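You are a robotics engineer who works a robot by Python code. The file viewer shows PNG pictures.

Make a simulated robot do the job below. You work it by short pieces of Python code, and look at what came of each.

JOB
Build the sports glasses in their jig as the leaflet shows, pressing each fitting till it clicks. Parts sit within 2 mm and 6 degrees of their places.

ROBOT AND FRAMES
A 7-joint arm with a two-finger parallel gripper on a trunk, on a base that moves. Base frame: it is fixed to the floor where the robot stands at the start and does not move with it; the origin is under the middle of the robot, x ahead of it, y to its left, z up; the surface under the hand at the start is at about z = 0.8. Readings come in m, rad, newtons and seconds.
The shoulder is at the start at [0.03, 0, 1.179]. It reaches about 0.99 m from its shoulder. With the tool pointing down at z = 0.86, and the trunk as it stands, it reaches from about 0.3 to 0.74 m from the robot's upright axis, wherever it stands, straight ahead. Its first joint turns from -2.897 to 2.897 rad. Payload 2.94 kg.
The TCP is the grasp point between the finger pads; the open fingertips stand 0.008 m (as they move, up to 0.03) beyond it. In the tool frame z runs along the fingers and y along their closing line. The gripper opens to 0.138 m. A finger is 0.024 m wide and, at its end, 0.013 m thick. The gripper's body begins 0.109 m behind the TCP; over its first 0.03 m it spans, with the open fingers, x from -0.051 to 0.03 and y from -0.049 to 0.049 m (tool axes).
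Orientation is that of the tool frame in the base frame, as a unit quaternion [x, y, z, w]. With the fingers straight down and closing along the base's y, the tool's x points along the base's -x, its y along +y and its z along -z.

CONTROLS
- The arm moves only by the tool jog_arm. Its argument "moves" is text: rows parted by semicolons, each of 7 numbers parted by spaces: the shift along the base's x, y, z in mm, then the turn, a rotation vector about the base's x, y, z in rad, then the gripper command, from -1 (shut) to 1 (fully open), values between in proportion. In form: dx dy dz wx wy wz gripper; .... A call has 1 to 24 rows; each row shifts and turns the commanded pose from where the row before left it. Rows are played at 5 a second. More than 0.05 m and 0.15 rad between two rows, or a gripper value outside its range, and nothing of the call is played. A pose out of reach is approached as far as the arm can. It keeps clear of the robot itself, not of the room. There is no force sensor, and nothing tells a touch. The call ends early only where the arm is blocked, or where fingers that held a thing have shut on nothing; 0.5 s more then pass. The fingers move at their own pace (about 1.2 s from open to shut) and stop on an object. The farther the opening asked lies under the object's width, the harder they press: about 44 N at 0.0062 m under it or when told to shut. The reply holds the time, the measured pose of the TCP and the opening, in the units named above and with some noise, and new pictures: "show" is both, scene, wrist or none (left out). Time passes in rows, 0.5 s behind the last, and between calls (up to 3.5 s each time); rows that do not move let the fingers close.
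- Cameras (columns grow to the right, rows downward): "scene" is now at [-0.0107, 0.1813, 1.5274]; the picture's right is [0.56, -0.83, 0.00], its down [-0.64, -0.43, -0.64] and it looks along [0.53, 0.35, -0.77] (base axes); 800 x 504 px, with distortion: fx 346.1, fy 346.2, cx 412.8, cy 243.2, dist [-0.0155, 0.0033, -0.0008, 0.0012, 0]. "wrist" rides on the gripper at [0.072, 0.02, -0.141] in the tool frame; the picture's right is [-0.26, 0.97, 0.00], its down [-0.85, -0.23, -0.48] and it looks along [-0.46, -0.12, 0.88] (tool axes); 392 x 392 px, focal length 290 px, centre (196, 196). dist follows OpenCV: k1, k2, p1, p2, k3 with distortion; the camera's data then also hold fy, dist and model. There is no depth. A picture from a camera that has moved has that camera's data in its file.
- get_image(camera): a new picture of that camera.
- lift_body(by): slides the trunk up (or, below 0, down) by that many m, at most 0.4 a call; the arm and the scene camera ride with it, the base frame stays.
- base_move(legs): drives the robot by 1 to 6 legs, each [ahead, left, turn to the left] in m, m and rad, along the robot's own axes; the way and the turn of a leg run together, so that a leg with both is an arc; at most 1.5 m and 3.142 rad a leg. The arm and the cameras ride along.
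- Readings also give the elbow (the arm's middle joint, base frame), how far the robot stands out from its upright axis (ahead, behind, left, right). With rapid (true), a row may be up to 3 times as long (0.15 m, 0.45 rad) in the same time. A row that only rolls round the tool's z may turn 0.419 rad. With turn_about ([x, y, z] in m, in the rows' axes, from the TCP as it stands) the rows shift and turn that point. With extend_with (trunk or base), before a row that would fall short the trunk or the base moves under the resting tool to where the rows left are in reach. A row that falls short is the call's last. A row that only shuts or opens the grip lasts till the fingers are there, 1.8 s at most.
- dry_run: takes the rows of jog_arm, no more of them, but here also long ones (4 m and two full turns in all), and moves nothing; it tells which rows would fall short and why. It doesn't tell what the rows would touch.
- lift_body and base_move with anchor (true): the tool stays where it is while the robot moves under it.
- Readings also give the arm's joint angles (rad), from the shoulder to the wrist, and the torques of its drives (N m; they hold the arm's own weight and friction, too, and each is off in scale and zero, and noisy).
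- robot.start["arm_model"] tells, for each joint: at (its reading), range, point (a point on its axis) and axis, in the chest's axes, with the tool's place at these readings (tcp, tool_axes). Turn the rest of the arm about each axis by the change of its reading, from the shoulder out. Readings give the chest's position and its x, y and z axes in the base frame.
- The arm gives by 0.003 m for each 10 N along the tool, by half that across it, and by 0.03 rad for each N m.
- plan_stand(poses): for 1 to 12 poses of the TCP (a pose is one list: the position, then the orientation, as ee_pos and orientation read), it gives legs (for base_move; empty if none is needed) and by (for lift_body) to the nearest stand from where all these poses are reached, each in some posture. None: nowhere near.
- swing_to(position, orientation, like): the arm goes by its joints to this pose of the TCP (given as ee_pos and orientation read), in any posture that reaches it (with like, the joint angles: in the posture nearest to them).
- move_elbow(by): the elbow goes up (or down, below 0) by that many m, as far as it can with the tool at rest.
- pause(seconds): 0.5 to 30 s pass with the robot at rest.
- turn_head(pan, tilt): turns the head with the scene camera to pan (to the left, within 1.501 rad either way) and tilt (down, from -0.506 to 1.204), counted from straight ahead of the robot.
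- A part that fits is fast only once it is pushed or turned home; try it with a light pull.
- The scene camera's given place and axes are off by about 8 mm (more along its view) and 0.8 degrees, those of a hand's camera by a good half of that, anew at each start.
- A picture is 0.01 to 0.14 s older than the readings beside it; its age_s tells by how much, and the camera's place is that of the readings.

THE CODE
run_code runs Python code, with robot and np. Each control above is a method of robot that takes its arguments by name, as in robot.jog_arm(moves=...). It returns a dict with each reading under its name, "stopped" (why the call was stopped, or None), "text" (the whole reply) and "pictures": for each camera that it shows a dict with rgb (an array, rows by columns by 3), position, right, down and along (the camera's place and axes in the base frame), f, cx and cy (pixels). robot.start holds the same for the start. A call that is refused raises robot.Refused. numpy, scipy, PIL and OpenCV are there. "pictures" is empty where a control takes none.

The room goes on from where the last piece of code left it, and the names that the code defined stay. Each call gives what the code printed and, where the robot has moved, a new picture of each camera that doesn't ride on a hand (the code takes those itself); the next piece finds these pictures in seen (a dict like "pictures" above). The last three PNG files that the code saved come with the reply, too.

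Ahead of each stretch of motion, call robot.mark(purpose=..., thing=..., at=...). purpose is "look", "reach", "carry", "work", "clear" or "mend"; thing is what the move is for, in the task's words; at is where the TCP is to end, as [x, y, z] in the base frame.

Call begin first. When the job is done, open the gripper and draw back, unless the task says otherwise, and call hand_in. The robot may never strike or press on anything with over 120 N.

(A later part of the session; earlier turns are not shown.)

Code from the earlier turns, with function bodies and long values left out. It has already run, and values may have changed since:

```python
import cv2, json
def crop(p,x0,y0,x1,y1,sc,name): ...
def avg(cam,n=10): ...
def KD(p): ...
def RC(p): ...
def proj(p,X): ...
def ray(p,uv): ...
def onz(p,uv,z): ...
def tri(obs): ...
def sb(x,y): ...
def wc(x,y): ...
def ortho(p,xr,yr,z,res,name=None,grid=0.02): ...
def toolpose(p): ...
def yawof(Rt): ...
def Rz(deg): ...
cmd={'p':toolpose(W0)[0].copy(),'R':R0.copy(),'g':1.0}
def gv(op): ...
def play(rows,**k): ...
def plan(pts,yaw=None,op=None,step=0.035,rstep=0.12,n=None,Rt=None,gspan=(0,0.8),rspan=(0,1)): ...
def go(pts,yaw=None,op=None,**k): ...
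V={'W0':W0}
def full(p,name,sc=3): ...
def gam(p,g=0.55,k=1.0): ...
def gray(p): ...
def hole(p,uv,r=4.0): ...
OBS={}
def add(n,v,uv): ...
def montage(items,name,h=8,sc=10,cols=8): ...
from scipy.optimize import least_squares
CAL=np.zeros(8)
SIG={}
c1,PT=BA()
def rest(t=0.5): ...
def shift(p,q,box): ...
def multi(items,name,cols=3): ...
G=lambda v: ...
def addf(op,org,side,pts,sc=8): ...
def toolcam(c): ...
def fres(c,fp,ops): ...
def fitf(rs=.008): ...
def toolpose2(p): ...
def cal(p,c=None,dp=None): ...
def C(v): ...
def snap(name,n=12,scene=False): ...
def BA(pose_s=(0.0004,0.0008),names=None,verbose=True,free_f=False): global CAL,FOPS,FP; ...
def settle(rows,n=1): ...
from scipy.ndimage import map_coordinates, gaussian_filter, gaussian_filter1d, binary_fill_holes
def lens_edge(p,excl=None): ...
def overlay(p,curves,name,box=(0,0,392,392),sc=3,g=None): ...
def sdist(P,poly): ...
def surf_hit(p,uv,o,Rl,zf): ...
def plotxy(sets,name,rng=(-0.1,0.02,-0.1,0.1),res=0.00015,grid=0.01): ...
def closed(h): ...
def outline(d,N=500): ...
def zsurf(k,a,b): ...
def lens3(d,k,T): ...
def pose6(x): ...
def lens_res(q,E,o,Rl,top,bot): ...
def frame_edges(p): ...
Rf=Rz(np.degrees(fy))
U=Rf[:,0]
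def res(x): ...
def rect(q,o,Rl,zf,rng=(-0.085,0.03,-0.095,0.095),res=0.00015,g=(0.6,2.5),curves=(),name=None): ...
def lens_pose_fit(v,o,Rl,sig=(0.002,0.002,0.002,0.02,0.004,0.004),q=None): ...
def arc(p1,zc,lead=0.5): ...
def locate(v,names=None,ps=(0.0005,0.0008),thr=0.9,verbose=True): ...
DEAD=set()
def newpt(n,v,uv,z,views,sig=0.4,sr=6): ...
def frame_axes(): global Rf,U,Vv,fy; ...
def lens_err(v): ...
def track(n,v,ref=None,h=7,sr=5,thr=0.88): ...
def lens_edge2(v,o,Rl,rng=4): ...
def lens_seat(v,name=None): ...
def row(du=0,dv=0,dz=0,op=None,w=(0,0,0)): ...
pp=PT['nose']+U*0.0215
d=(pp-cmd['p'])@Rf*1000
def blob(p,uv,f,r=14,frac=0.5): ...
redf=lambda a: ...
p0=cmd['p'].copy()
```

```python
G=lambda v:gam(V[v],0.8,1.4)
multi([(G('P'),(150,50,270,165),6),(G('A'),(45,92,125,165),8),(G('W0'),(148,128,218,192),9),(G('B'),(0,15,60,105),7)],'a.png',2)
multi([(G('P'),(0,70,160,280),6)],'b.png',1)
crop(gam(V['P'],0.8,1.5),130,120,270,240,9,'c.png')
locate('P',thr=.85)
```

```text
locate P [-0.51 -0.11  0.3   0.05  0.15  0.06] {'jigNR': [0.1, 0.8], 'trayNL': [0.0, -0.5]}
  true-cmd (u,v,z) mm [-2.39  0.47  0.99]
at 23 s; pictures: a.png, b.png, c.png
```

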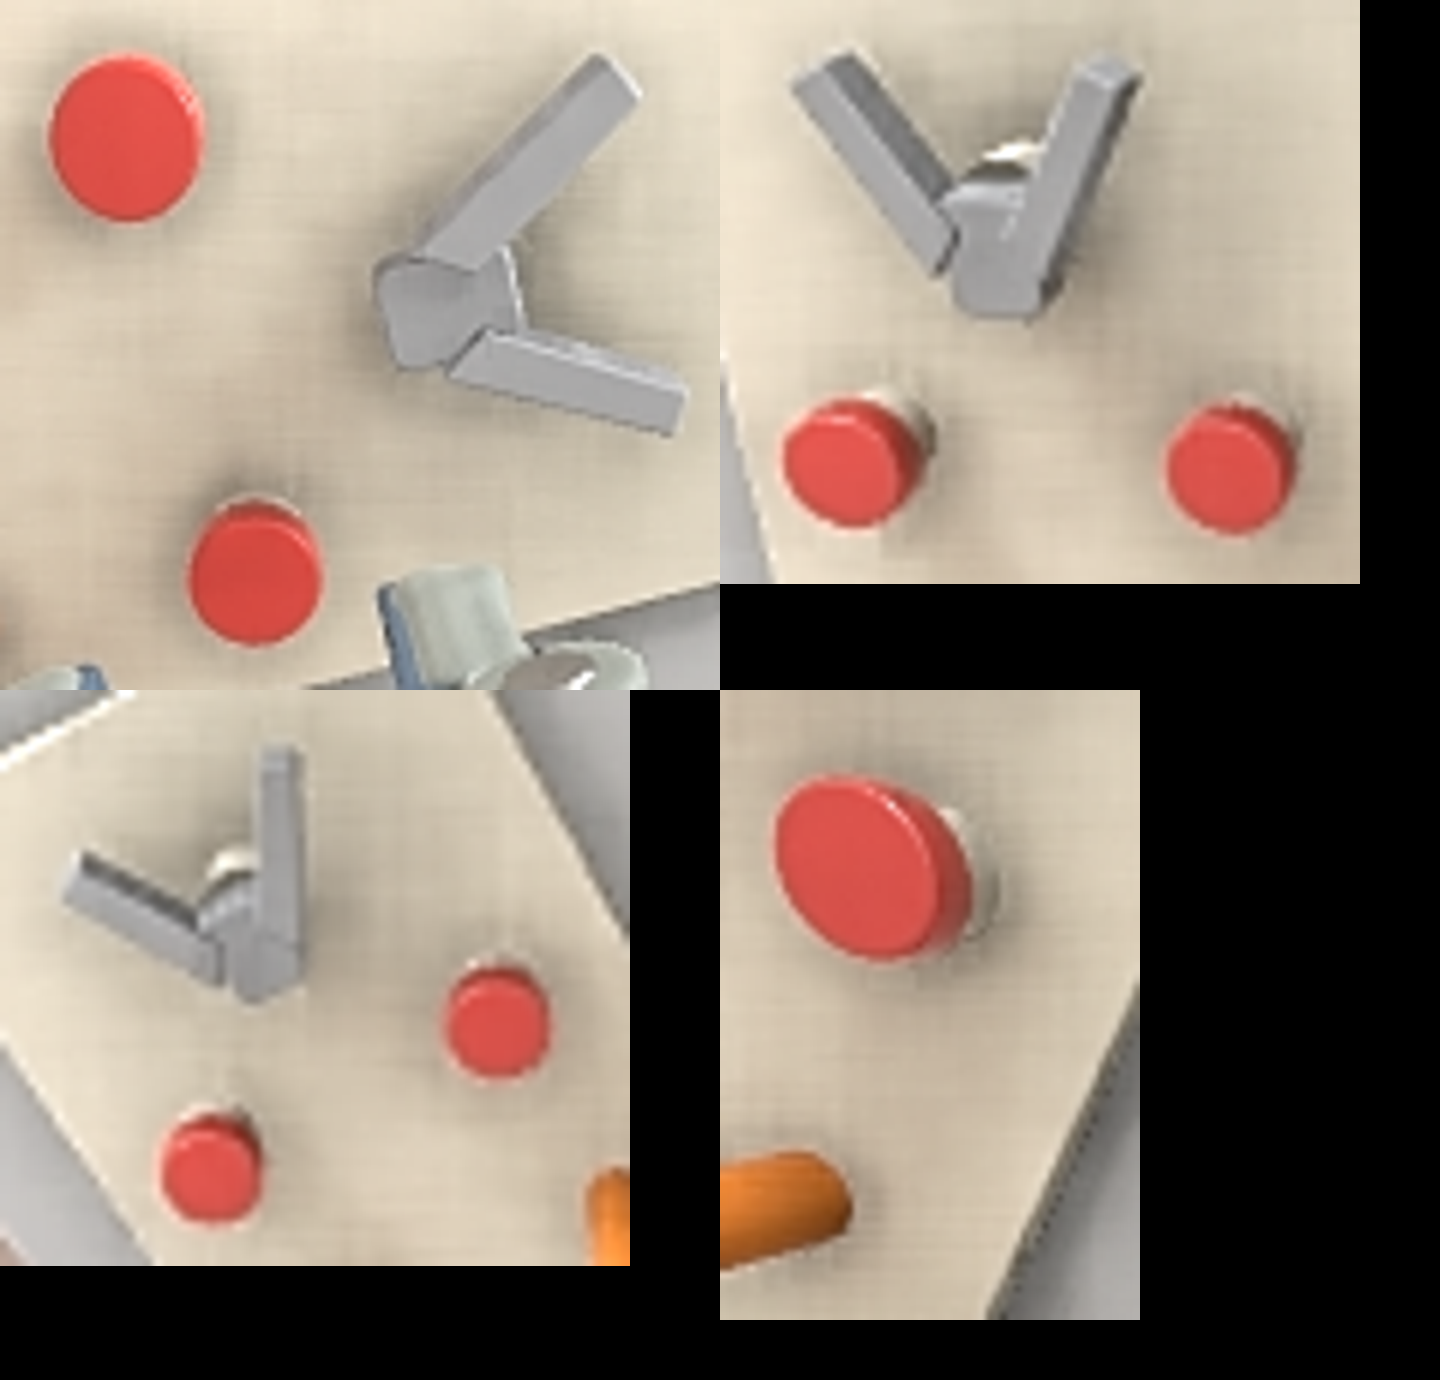

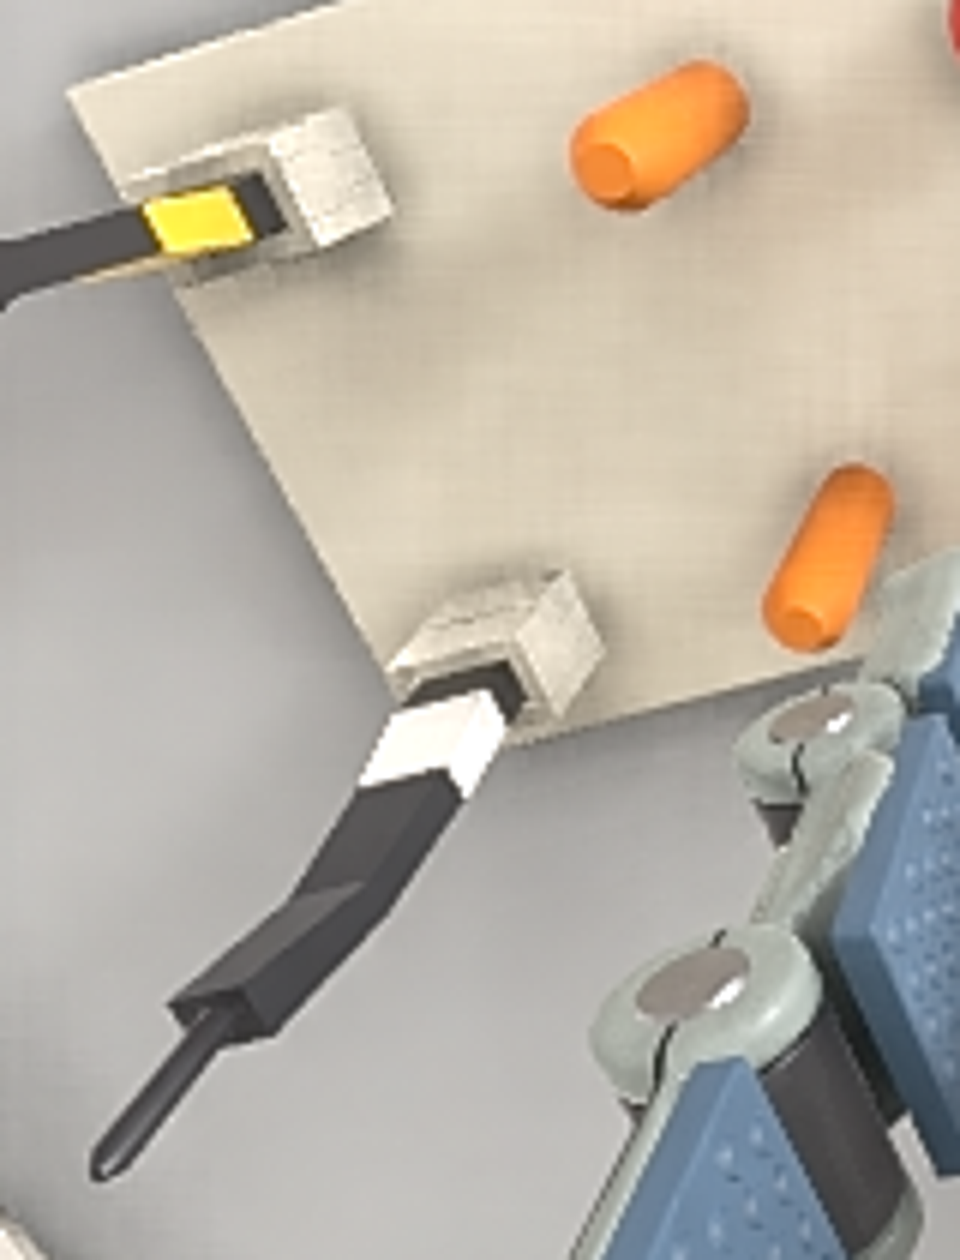

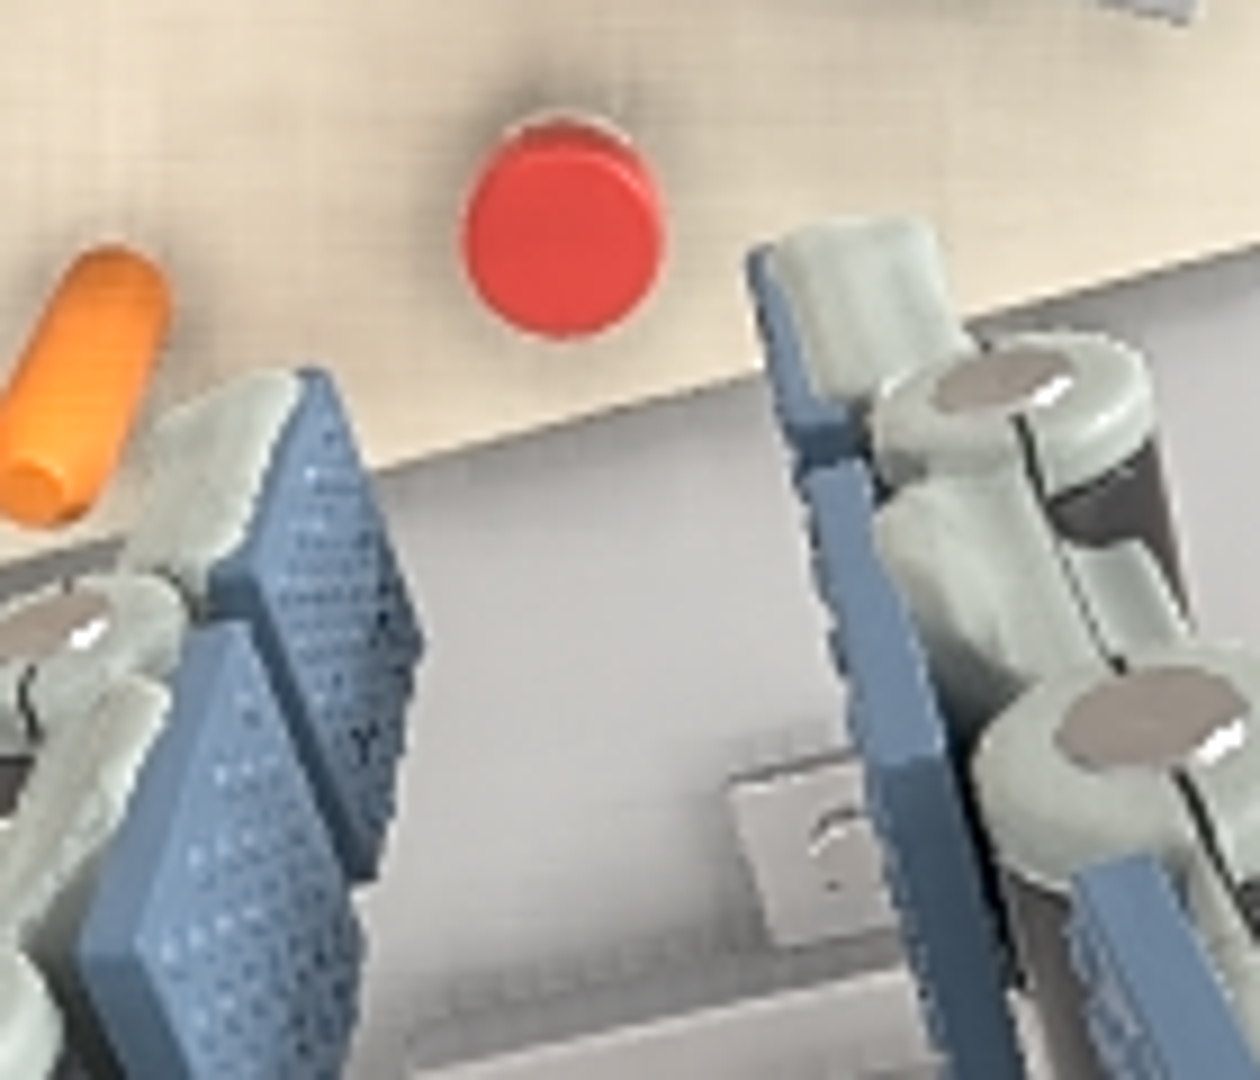

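```python
def px(org,xy,sc): return np.array(org)+np.array(xy)/sc-.5
add('trayNR','P',wc(797,11)); add('trayNL','P',wc(854,429)); add('trayFR','P',px((0,70),(64,92),6)); add('tabRF','P',px((130,120),(730,783),9)); add('jigFR','P',wc(526,718))
add('nose','P',hole(V['P'],wc(766,938),2.5)[0]); add('pinR','P',hole(V['P'],wc(628,912),2.5)[0]); add('sockR','P',hole(V['P'],wc(698,839),6)[0])
add('tWtop','P',px((0,70),(105,1166),6)); add('tWtop','A',wc(303,828)); add('tWtop','W0',px((120,90),(625,815),5)); SIG['tWtop']=.6
RED={'redL':{'W0':(610,496),'A':(325,453),'B':(64,121),'P':(578,438)},'redR':{'W0':(514,545),'A':(184,451),'P':(513,219)}}
def rededge(p,uv,R_=22,N=72,ch=lambda a:a[...,1],col=lambda a:a[...,0]-a[...,1],cthr=55):
    a=p['rgb']; th=np.linspace(0,2*np.pi,N,endpoint=False); n=np.c_[np.cos(th),np.sin(th)]; s=np.arange(2,R_,.1)
    P=np.array(uv)+s[None,:,None]*n[:,None]; smp=lambda im:map_coordinates(im,[P[...,1],P[...,0]],order=3,mode='nearest')
    rd=smp(col(a)); k0=(rd<cthr).argmax(1); gr=np.gradient(smp(ch(a)),axis=1); out=[]
    for i in range(N):
        lo=max(k0[i]-15,0); k=lo+gr[i,lo:k0[i]+15].argmax()
        if k0[i]>0 and gr[i,k]>1.5: out.append(P[i,k])
    return np.array(out)
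RE={n:{v:rededge(V[v],wc(*xy)) for v,xy in RED[n].items()} for n in RED}
for n in RE:
    for v,E in RE[n].items(): add(n,v,np.array(cv2.fitEllipse(E.astype(np.float32))[0]))
    SIG[n]=.3
addf(.0303,(130,120),-1,[(323,368),(428,642),(248,574),(373,880)],9); addf(.0303,(130,120),1,[(744,259),None,None,None],9)
BA(verbose=['nose','pinL','pinR','sockR','sockL','redL','redR','trayNR','trayNL','tabRF','jigFR','tWtop']); frame_axes()
from scipy.spatial import ConvexHull
def hull(uv,N=400):
    h=uv[ConvexHull(uv).vertices]; h=np.vstack([h,h[:1]]); L=np.r_[0,np.cumsum(np.linalg.norm(np.diff(h,axis=0),axis=1))]; t=np.linspace(0,L[-1],N,endpoint=False)
    return np.c_[np.interp(t,L,h[:,0]),np.interp(t,L,h[:,1])]
def hdist(E,uv):
    eq=ConvexHull(uv).equations; return (E@eq[:,:2].T+eq[:,2]).max(1)
def lathe(prof,N=72):
    th=np.linspace(0,2*np.pi,N,endpoint=False); return np.vstack([np.c_[r*np.cos(th),r*np.sin(th),np.full(N,z)] for r,z in prof])
def cyl(r,h,c=0.0004): return lathe([(r-c,h/2),(r,h/2-c),(r,-h/2+c),(r-c,-h/2)])
def res(x): return np.concatenate([hdist(E,proj(C(v),x[3*i:3*i+3]+cyl(x[6],x[7])))/.3 for i,n in enumerate(RE) for v,E in RE[n].items()])
s=least_squares(res,np.r_[PT['redL'],PT['redR'],.0085,.005],loss='cauchy',x_scale=1e-3); print(s.x,np.median(abs(s.fun)))
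RP={'L':s.x[:3].copy(),'R':s.x[3:6].copy()}; Rr,Rh=s.x[6:]
print((C('P')['t']-cmd['p'])@Rf*1000)
tc=toolcam(CAL)
def onx(uv,x):
    d=ray(tc,uv)[0]; return (tc['position']+d*(x-tc['position'][0])/d[0])*1000
print('distal joint outer',onx(px((130,120),(1150,385),9),.011),'tip outer',onx(px((130,120),(935,232),9),.011),'mid joint',onx(wc(841,607),.012))
print('tipL top',tri([(C('P'),px((0,70),(797,626),6)),(C('A'),wc(321,587)),(C('W0'),wc(654,590))]))
```

```text
cost 113.4 n 315 cal [ 0.34  2.25 -0.    1.67  2.74 10.56  0.   -0.  ] sd [0.28 0.25 0.1  1.15 1.16 0.94 0.01 0.01]
[0.1378, 0.1247, 0.0994, 0.0557, 0.0471, 0.0303] [11.76 32.22  0.2  11.46  1.77 13.   19.13 27.6  33.35 34.07 34.3 ]
nose [0.4136 0.2977 0.823 ] {'A': [-0.2, -0.0], 'B': [-0.0, -0.0], 'C': [0.2, 0.0], 'D': [0.0, -0.0], 'M': [-0.1, 0.1], 'P': [-0.2, 0.1], 'W0': [-0.1, -0.1]}
pinL [0.4489 0.3367 0.8273] {'A': [0.1, -0.1], 'B': [-0.1, 0.0], 'C': [0.3, 0.1], 'D': [-0.0, -0.0], 'L': [-0.0, 0.1], 'M': [-0.2, -0.1], 'W0': [-0.1, -0.0]}
pinR [0.4628 0.2787 0.8269] {'A': [0.0, -0.2], 'B': [-0.1, -0.1], 'C': [0.2, -0.2], 'D': [0.0, -0.0], 'J': [0.3, -0.0], 'K': [0.3, -0.1], 'L': [0.1, -0.1], 'M': [-0.1, 0.0], 'N': [-0.4, 0.2], 'O': [-0.5, 0.3], 'P': [-0.1, 0.0]}
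sockR [0.4426 0.2211 0.8503] {'A': [0.0, 0.2], 'B': [0.2, 0.2], 'C': [0.1, 0.0], 'I': [0.4, 0.0], 'J': [-0.6, -0.0], 'K': [-0.5, 0.1], 'L': [-0.4, 0.2], 'N': [0.4, -0.2], 'O': [0.5, -0.2], 'P': [-0.1, -0.1], 'W0': [-0.0, -0.2]}
sockL [0.4047 0.3791 0.8505] {'B': [-0.1, -0.1], 'C': [-0.0, 0.1], 'D': [0.2, 0.0], 'K': [0.2, -0.0], 'L': [-0.4, -0.1], 'M': [-0.1, 0.0]}
jigFR [0.4951 0.2104 0.8046] {'A': [-0.1, -0.8], 'B': [0.1, -0.1], 'C': [-0.1, 0.4], 'I': [-0.5, -0.1], 'J': [0.1, 0.2], 'K': [0.1, -0.4], 'L': [0.1, -0.5], 'M': [0.2, -0.3], 'N': [-0.1, 0.4], 'O': [-0.0, 0.5], 'P': [-0.1, 0.4], 'W0': [-1.2, 0.2]}
tabRF [0.4591 0.1789 0.796 ] {'A': [0.1, -0.0], 'B': [0.0, -0.4], 'P': [-0.5, 0.3], 'W0': [-0.0, -0.1]}
trayNL [0.3952 0.1156 0.7979] {'A': [-0.1, 0.3], 'P': [0.0, -0.0], 'W0': [0.0, -0.3]}
trayNR [0.4194 0.0149 0.7977] {'A': [0.2, 0.1], 'P': [0.1, -0.1], 'W0': [-0.1, 0.1]}
tWtop [0.5693 0.1393 0.9166] {'A': [-0.0, 0.6], 'P': [0.3, -0.2], 'W0': [0.0, 0.2]}
redL [0.4735 0.1097 0.8146] {'A': [-0.2, -0.0], 'B': [0.1, 0.2], 'P': [0.1, -0.0], 'W0': [-0.1, 0.0]}
redR [0.4868 0.0555 0.8141] {'A': [0.1, 0.2], 'P': [0.1, -0.1], 'W0': [0.0, 0.1]}
[0.4736 0.1099 0.8141 0.4867 0.0556 0.814  0.0087 0.0083] 0.3615681752451749
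[-1.7032  0.2484  0.8035]
distal joint outer [11.     36.9375 -2.603 ] tip outer [11.     28.4094 31.1563] mid joint [ 12.      37.6964 -45.455 ]
tipL top (array([0.5171, 0.1201, 0.8431]), [array([ 0.6, -0.4]), array([0.1, 0. ]), array([0.1, 0.3])])
at 23 s; pictures: none, as the robot has not moved
```

```python
def intool(q,X): return (X-q['t'])@q['Rt']*1000
gp=RP['L']+U*0.0008; gp[2]=0.8445
robot.mark(purpose='reach',thing='red pin',at=gp.tolist())
play(settle(plan([gp],op=0.026,step=0.018,gspan=(0,.3))))
snap('Q'); DEAD|={'redL','redR','tWtop','trayFR'}
PT['trayFR']=onz(C('P'),OBS['trayFR']['P'],0.7978); DEAD.discard('trayFR')
q=locate('Q',thr=.85); print(intool(q,RP['L']))
overlay(V['Q'],[(hull(proj(q,RP[k]+cyl(Rr,Rh))),'yellow','l') for k in RP],'a.png')
```

```text
Q t=24.1 cmd [0.4743 0.1101 0.8445] cam-cmd [-0.2 -1.5  0.2] ee-cmd [-1.2  0.  -0.3] ypr [103.7    0.37   0.09] op 0.0263 
   tq [-0.33, -19.01, 2.18, -3.57, -0.03, -0.1, 0.01] q [0.007, 0.791, 0.307, 1.92, -0.454, 0.504, -1.196]
locate Q [ 0.44  0.78  0.84  0.21 -0.09  0.13] {'jigNR': [0.5, -0.0], 'jigFR': [0.1, 0.5], 'tabRF': [-0.3, 0.0], 'trayNL': [-0.3, -0.0]}
  true-cmd (u,v,z) mm [-0.28  0.1   0.79]
[ 0.1961  0.3437 31.2326]
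at 24 s; pictures: scene, a.png
```

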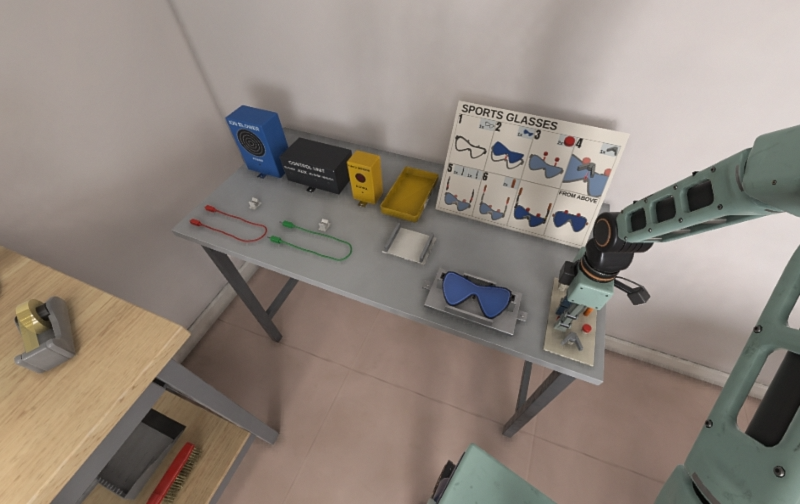

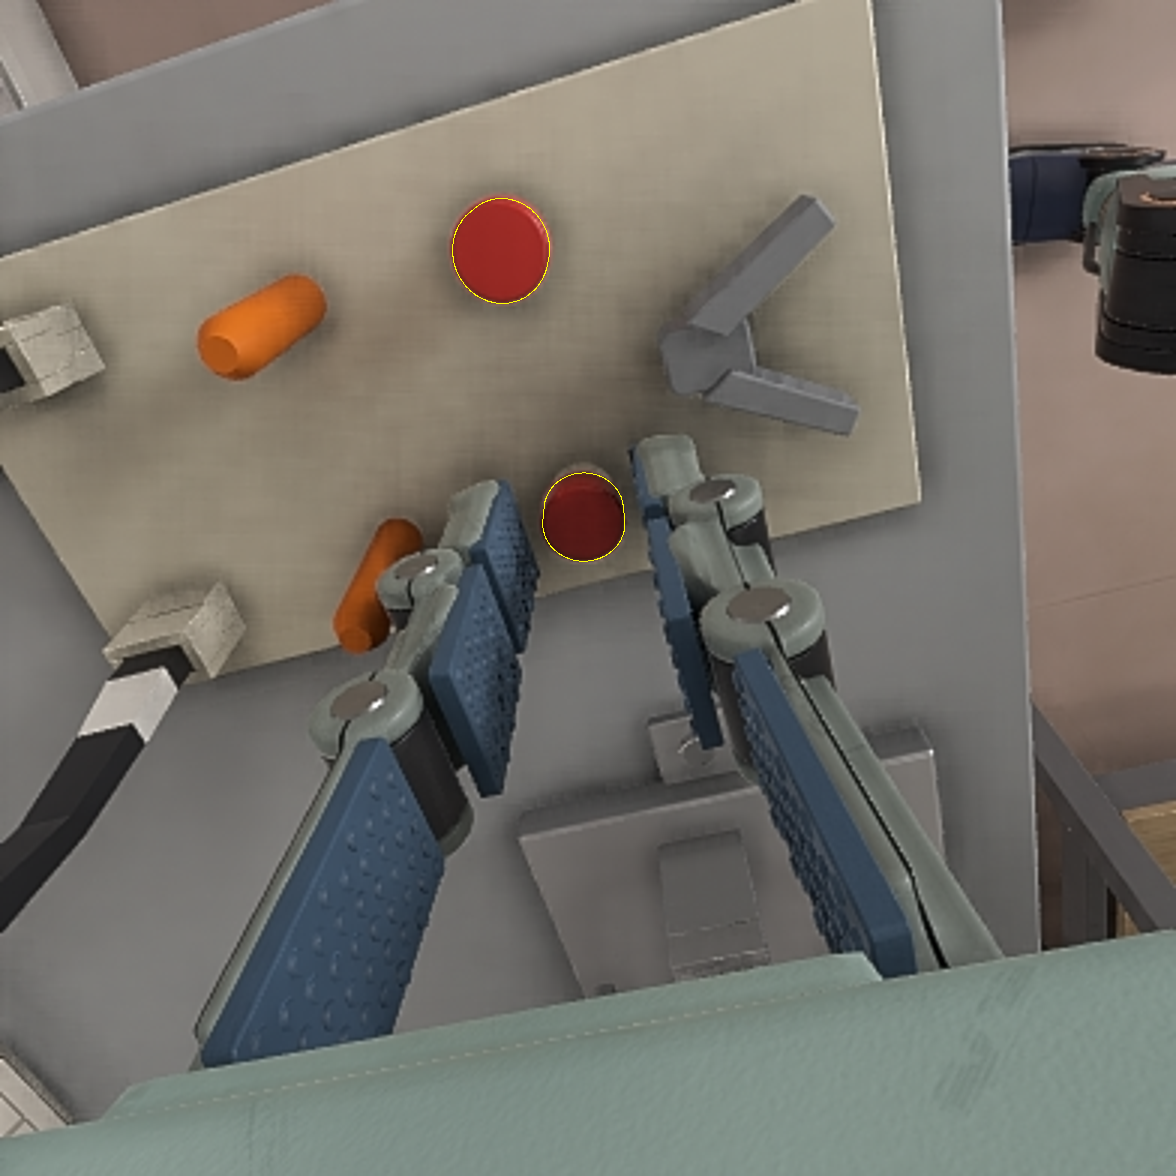

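```python
play([row(op=0.019),row(op=0.009)])
snap('Q2'); locate('Q2',thr=.85)
hp=PT['pinL']+U*0.0007; hp[2]=0.8273+0.0352+0.018
robot.mark(purpose='carry',thing='red pin',at=[hp[0],hp[1],0.8625])
play(settle(plan(arc(hp,0.910),step=0.035)))
snap('R',scene=True); q=locate('R')
multi([(gam(V['Q2'],.7,1.6),(155,135,235,205),8),(gam(V['R'],.7,1.6),(155,135,235,205),8)],'b.png',2)
full(V['R'],'a.png')
```

```text
Q2 t=25.3 cmd [0.4743 0.1101 0.8445] cam-cmd [-1.  -0.2  1.1] ee-cmd [-1.5  0.2 -0.2] ypr [103.68   0.06  -0.33] op 0.0178 
   tq [-1.15, -18.22, 2.33, -3.87, 0.01, -0.01, 0.03] q [-0.005, 0.787, 0.297, 1.925, -0.461, 0.499, -1.182]
locate Q2 [ 0.52  0.22  0.45  0.18 -0.13  0.15] {'jigNR': [0.4, -0.1], 'jigFR': [-0.1, 0.7], 'trayNL': [-0.4, -0.1]}
  true-cmd (u,v,z) mm [-0.69  0.43  0.89]
R t=28.1 cmd [0.4496 0.3369 0.8805] cam-cmd [-0.9 -0.4  1.8] ee-cmd [-1.5  0.1  1.5] ypr [103.67  -0.05   0.16] op 0.0178 
   tq [-0.32, -21.33, 3.27, -5.09, 0.02, -0.18, -0.01] q [-0.422, 0.853, 0.36, 1.627, -0.405, 0.731, -0.838]
locate R [ 0.49  0.59 -0.53  0.05 -0.05  0.39] {'nose': [-0.1, 0.2], 'pinR': [-0.0, 0.0], 'jigFL': [0.7, -0.1], 'jigNL': [0.2, 0.0], 'wallNL': [-0.5, -0.2], 'standNR': [0.3, 0.1], 'railRN': [0.2, -0.2]}
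  true-cmd (u,v,z) mm [-0.55  0.63  1.12]
at 28 s; pictures: scene, b.png, a.png
```

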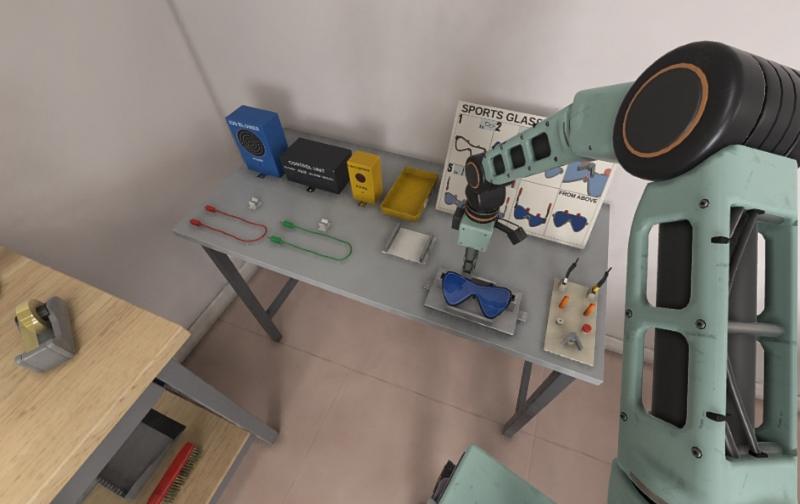

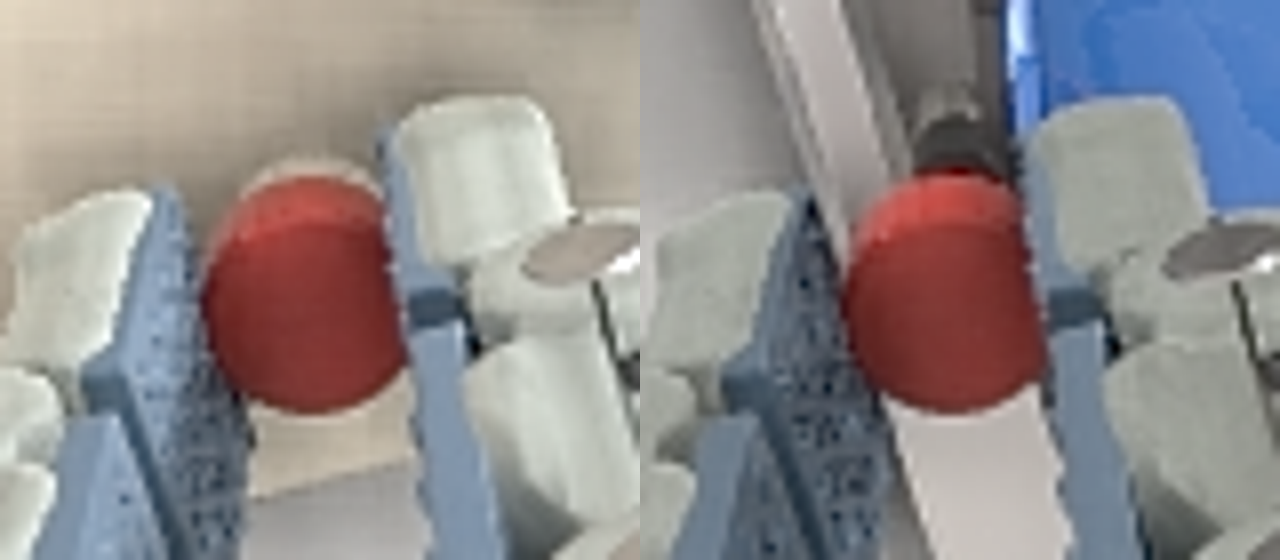

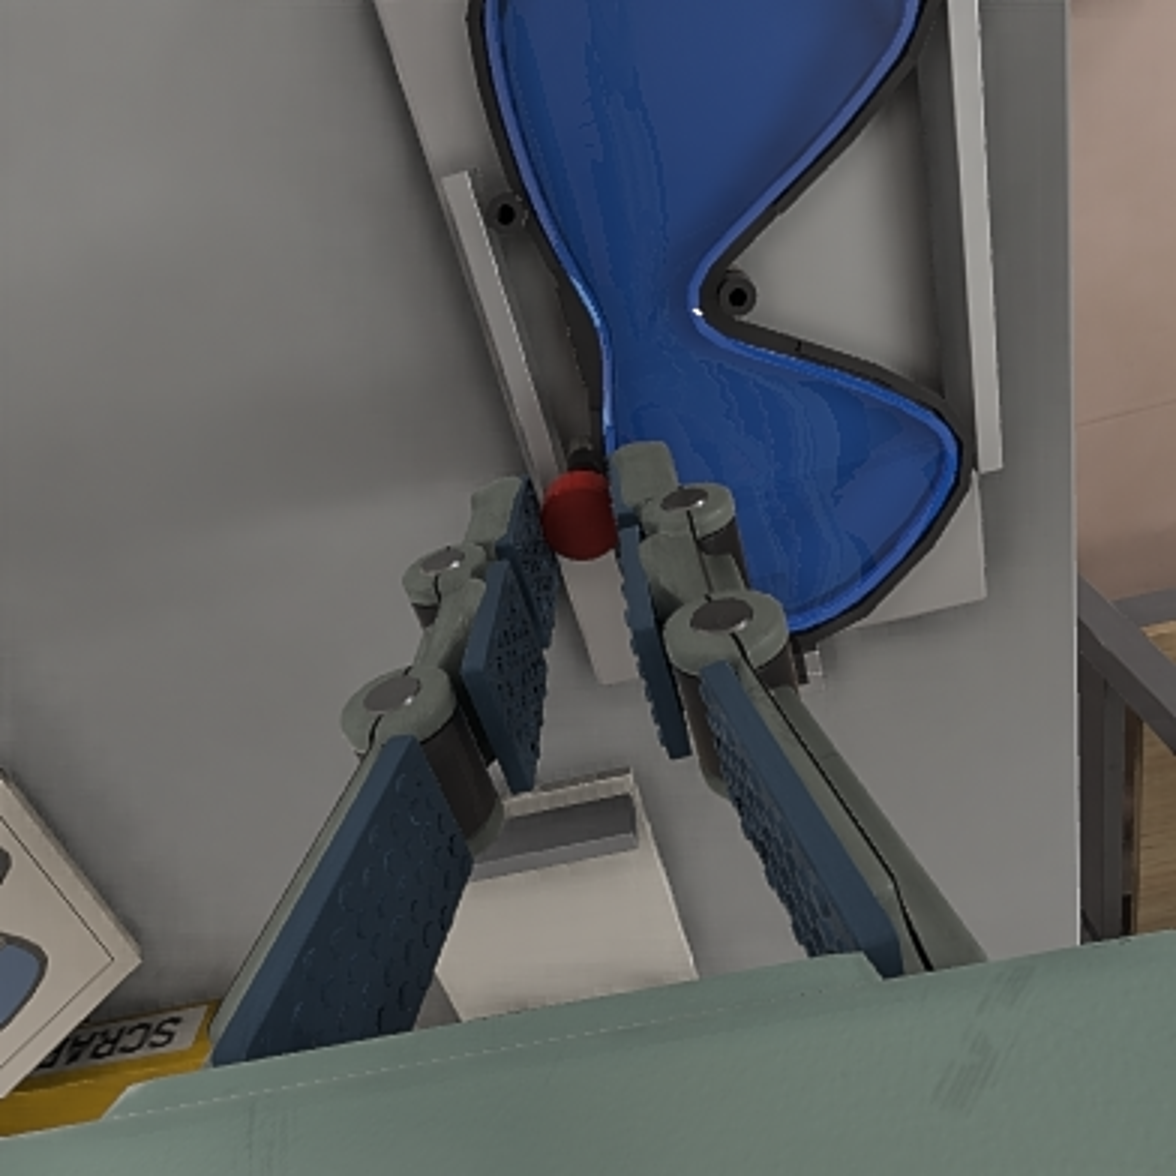

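```python
Rr=0.0089; Rh=0.008
def red_inhand(v,z):
    a=V[v]['rgb']; uv=np.array([194.,171.5])
    th=np.linspace(0,2*np.pi,72,endpoint=False); n=np.c_[np.cos(th),np.sin(th)]; s_=np.arange(8,20,.1); P=uv+s_[None,:,None]*n[:,None]
    smp=lambda im:map_coordinates(im,[P[...,1],P[...,0]],order=3)
    rd=smp(a[...,0]-a[...,1]); k0=(rd<rd[:,:30].max(1,keepdims=True)*.5).argmax(1); gr=abs(np.gradient(smp(a@[.3,.59,.11]),axis=1)); E=[]
    for i in range(72):
        if n[i,0]>.6: continue
        lo=max(k0[i]-9,0); k=lo+gr[i,lo:k0[i]+10].argmax(); E.append(P[i,k if gr[i,k]>1.5 else k0[i]])
    E=np.array(E); tc=toolcam(CAL)
    s=least_squares(lambda x:hdist(E,proj(tc,[x[0],x[1],z]+cyl(Rr,Rh)))/.3,[0,0],loss='soft_l1',x_scale=1e-3)
    print(v,'in hand',s.x*1000,z*1000,np.median(abs(s.fun)),np.mean(s.fun)); return np.r_[s.x,z]
z=intool(C('Q2'),RP['L'])[2]/1000; print(intool(C('Q2'),RP['L']))
ih=(red_inhand('Q2',z)+red_inhand('R',z))/2
def off(v,pt,target):
    q=C(v); e=(q['t']+q['Rt']@pt-target)@Rf; print(v,'part - target (u,v,z) mm',(e*1000).round(2)); return e
e=off('R',ih+[0,0,.004],PT['pinL'])
```

```text
[ 0.2717  0.0354 31.3319]
Q2 in hand [0.5791 0.2131] 31.331898423127704 0.735687290243637 -0.20067011225083078
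R in hand [0.725 0.115] 31.331898423127704 0.7335468312249798 0.017498604662965083
R part - target (u,v,z) mm [ 0.05  0.07 18.98]
at 28 s; pictures: none, as the robot has not moved
```

```python
play([row(0,0,-4),row(0,0,-4),row(0,0,-3),row(0,0,-3)])
snap('S'); locate('S'); e=off('S',ih+[0,0,.004],PT['pinL']); red_inhand('S',z)
multi([(gam(V['R'],.7,1.6),(155,135,235,205),8),(gam(V['S'],.7,1.6),(155,135,235,205),8)],'b.png',2)
```

```text
S t=29.2 cmd [0.4496 0.3369 0.8665] cam-cmd [-0.5 -1.1  2.5] ee-cmd [-0.3  0.5  1.2] ypr [103.71  -0.1    0.27] op 0.0178 
   tq [-1.35, -20.42, 2.37, -5.1, -0.06, -0.1, 0.07] q [-0.429, 0.88, 0.349, 1.623, -0.414, 0.709, -0.833]
locate S [-0.2   0.59 -0.54 -0.01  0.07  0.23] {'nose': [-0.1, 0.1], 'pinR': [0.0, 0.0], 'jigFL': [0.6, -0.2], 'jigNL': [0.3, 0.1], 'wallNL': [-0.5, -0.1], 'railRN': [0.2, -0.5]}
  true-cmd (u,v,z) mm [-0.49  0.44  1.29]
S part - target (u,v,z) mm [ 0.15 -0.06  5.14]
S in hand [0.734  0.1739] 31.331898423127704 1.0296983275865539 0.1743203070318561
at 29 s; pictures: scene, b.png
```

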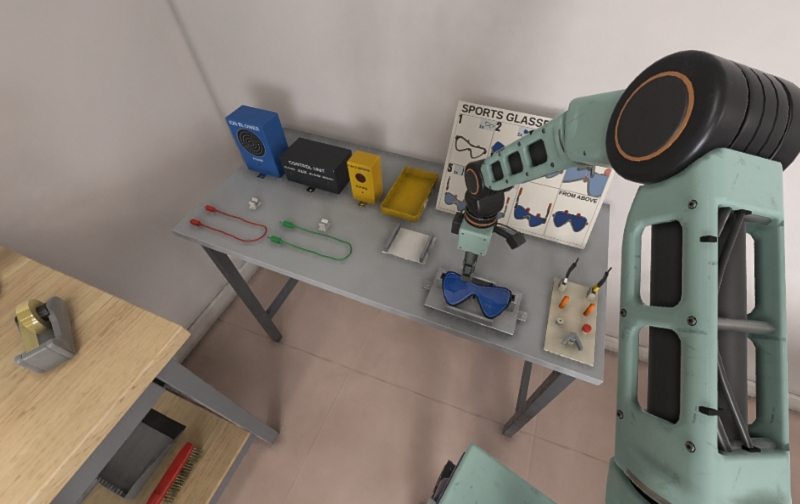

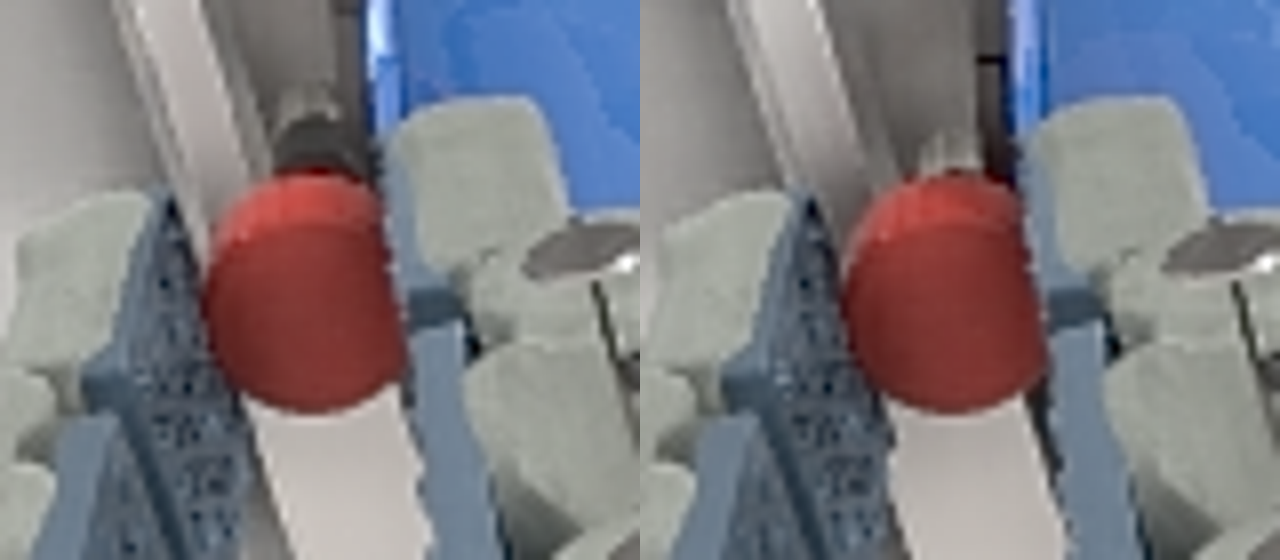

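```python
robot.mark(purpose='work',thing='red pin',at=(cmd['p']+[0,0,-.004]).tolist())
play([row(0,0,-3),row(0,0,-3),row(0,0,-2)])
snap('T'); locate('T'); e=off('T',ih+[0,0,.004],PT['pinL']); red_inhand('T',z)
multi([(gam(V['S'],.7,1.6),(155,135,235,205),8),(gam(V['T'],.7,1.6),(155,135,235,205),8)],'b.png',2)
```

```text
T t=30.0 cmd [0.4496 0.3369 0.8585] cam-cmd [-0.8 -1.3  3.1] ee-cmd [-0.5  0.3  2. ] ypr [103.72  -0.16   0.19] op 0.0178 
   tq [-1.23, -19.0, 2.57, -4.53, -0.12, -0.35, 0.04] q [-0.433, 0.892, 0.344, 1.621, -0.419, 0.698, -0.829]
locate T [-0.17  1.1   0.27  0.1   0.09  0.13] {'nose': [0.1, 0.1], 'pinR': [-0.0, 0.0], 'jigFL': [-0.0, -0.1], 'jigNL': [0.8, 0.1], 'wallNL': [-0.2, -0.3], 'standNR': [-0.0, 0.5], 'railRN': [-0.1, -0.0]}
  true-cmd (u,v,z) mm [-0.62  0.8   2.8 ]
T part - target (u,v,z) mm [ 0.04  0.24 -1.34]
T in hand [0.6843 0.1027] 31.331898423127704 0.7215635202895025 0.10548554154336433
at 30 s; pictures: scene, b.png
```

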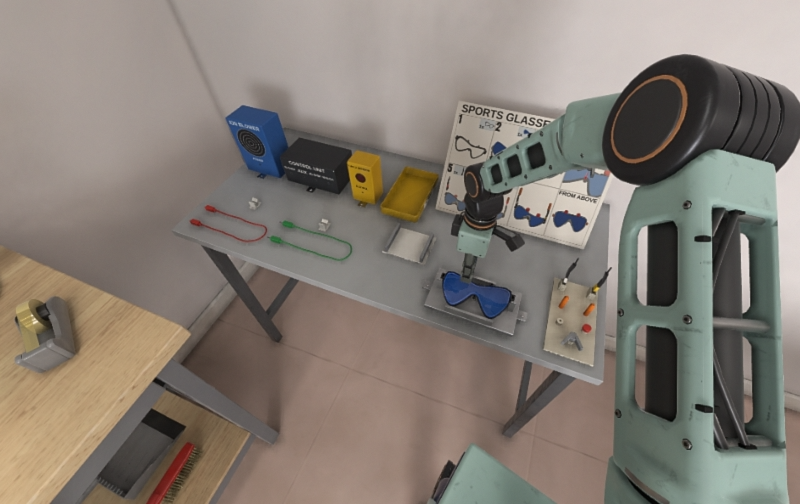

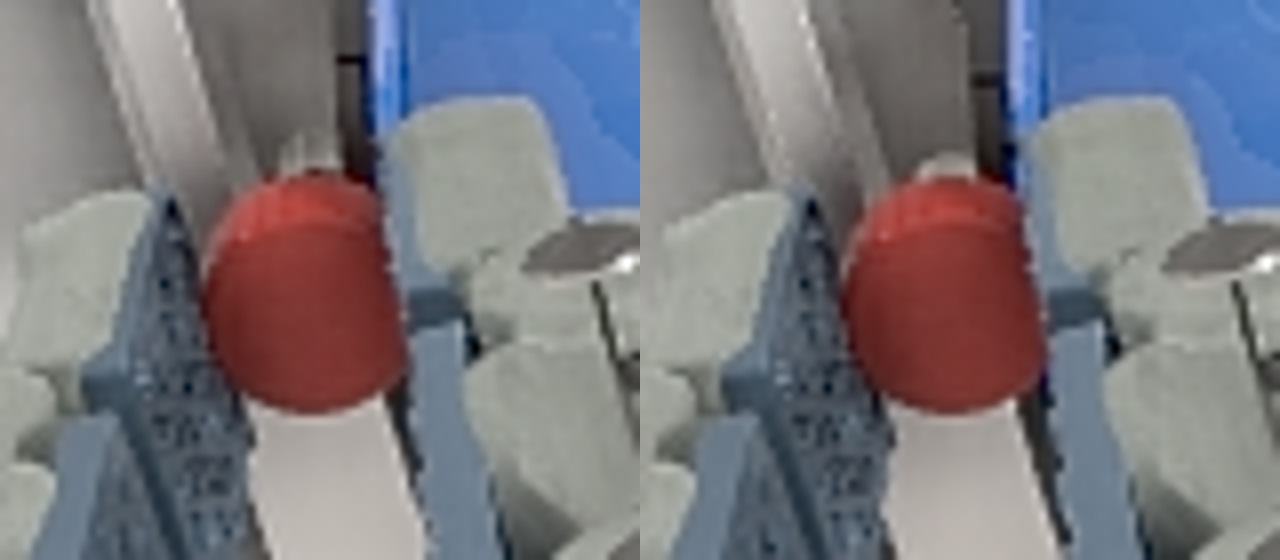

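```python
play([row(0,0,-2),row(0,0,-2),row(0,0,-2)])
snap('T2'); locate('T2'); e=off('T2',ih+[0,0,.004],PT['pinL']); red_inhand('T2',z)
multi([(gam(V['T'],.7,1.6),(155,135,235,205),8),(gam(V['T2'],.7,1.6),(155,135,235,205),8)],'b.png',2)
```

```text
T2 t=30.9 cmd [0.4496 0.3369 0.8525] cam-cmd [-0.4  0.1  8.7] ee-cmd [-1.   0.8  8.2] ypr [103.75   0.07   0.37] op 0.0178 
   tq [-1.44, -12.06, 1.26, -3.33, -0.19, -1.08, 0.05] q [-0.429, 0.899, 0.347, 1.614, -0.417, 0.702, -0.834]
locate T2 [-0.12  0.26 -0.4  -0.04  0.02  0.15] {'nose': [0.0, 0.2], 'pinR': [0.0, 0.0], 'jigFL': [0.0, -0.2], 'jigNL': [0.4, 0.1], 'wallNL': [-0.3, -0.4], 'standNR': [-0.1, -0.1], 'railRN': [-0.0, -0.2]}
  true-cmd (u,v,z) mm [-0.6   0.88  8.04]
T2 part - target (u,v,z) mm [-0.05  0.45 -2.11]
T2 in hand [0.6526 0.197 ] 31.331898423127704 0.9913295519735262 0.0760243382833486
at 31 s; pictures: scene, b.png
```

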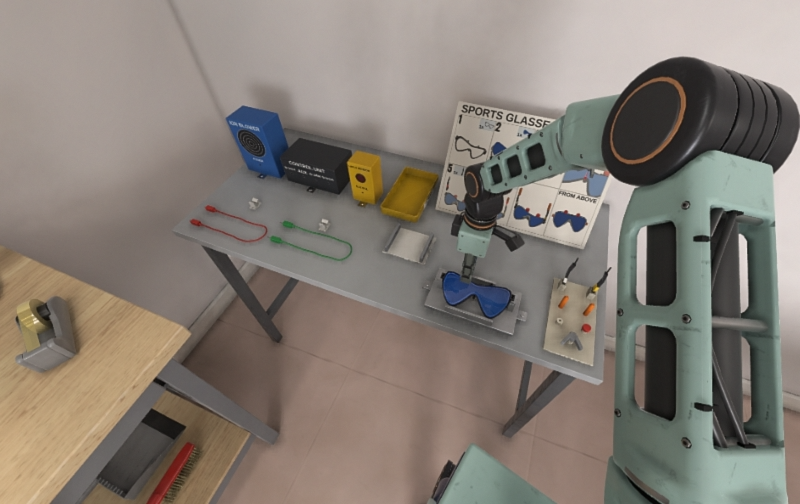

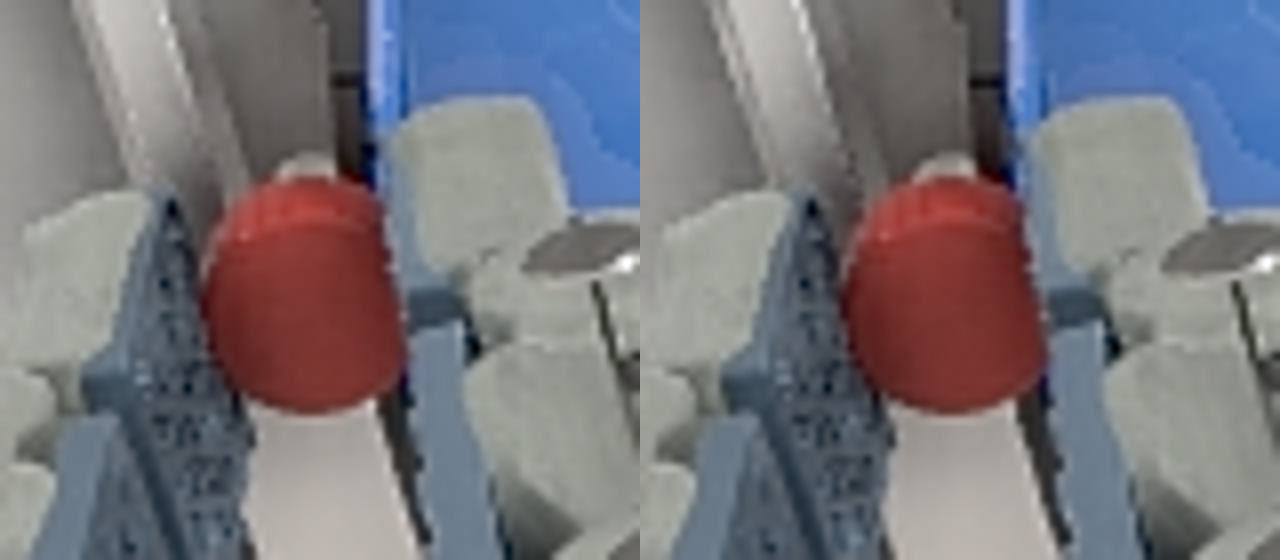

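```python
play([row(0,0,4),row(0,0,4),row(0,0,3)])
snap('T3'); locate('T3'); e=off('T3',ih+[0,0,.004],PT['pinL']); red_inhand('T3',z)
multi([(gam(V['T2'],.7,1.6),(135,40,335,240),3.5),(gam(V['T3'],.7,1.6),(135,40,335,240),3.5)],'b.png',2)
def diffimg(a,b,name,k=4): crop(128+k*(V[b]['rgb']-V[a]['rgb']).clip(-127/k,127/k),0,0,392,392,3,name)
diffimg('T','T3','a.png')
```

```text
T3 t=31.8 cmd [0.4496 0.3369 0.8635] cam-cmd [0.1 0.6 0. ] ee-cmd [ 0.3  1.1 -0.5] ypr [103.71  -0.03   0.32] op 0.0178 
   tq [-1.08, -21.14, 2.18, -5.25, -0.13, 0.18, 0.09] q [-0.429, 0.887, 0.347, 1.623, -0.417, 0.7, -0.833]
locate T3 [-0.93 -0.38 -0.21  0.22 -0.03 -0.25] {'nose': [-0.0, -0.1], 'pinR': [0.5, -0.1], 'jigFL': [0.1, 0.4], 'jigNL': [0.1, 0.2], 'wallNL': [-0.7, -0.2], 'standNR': [-0.4, 0.5], 'railRN': [-0.4, 0.2]}
  true-cmd (u,v,z) mm [-0.57  0.67 -0.45]
T3 part - target (u,v,z) mm [0.03 0.22 0.4 ]
T3 in hand [0.6853 0.1172] 31.331898423127704 0.8027447507666352 0.09733845763812209
at 32 s; pictures: scene, b.png, a.png
```

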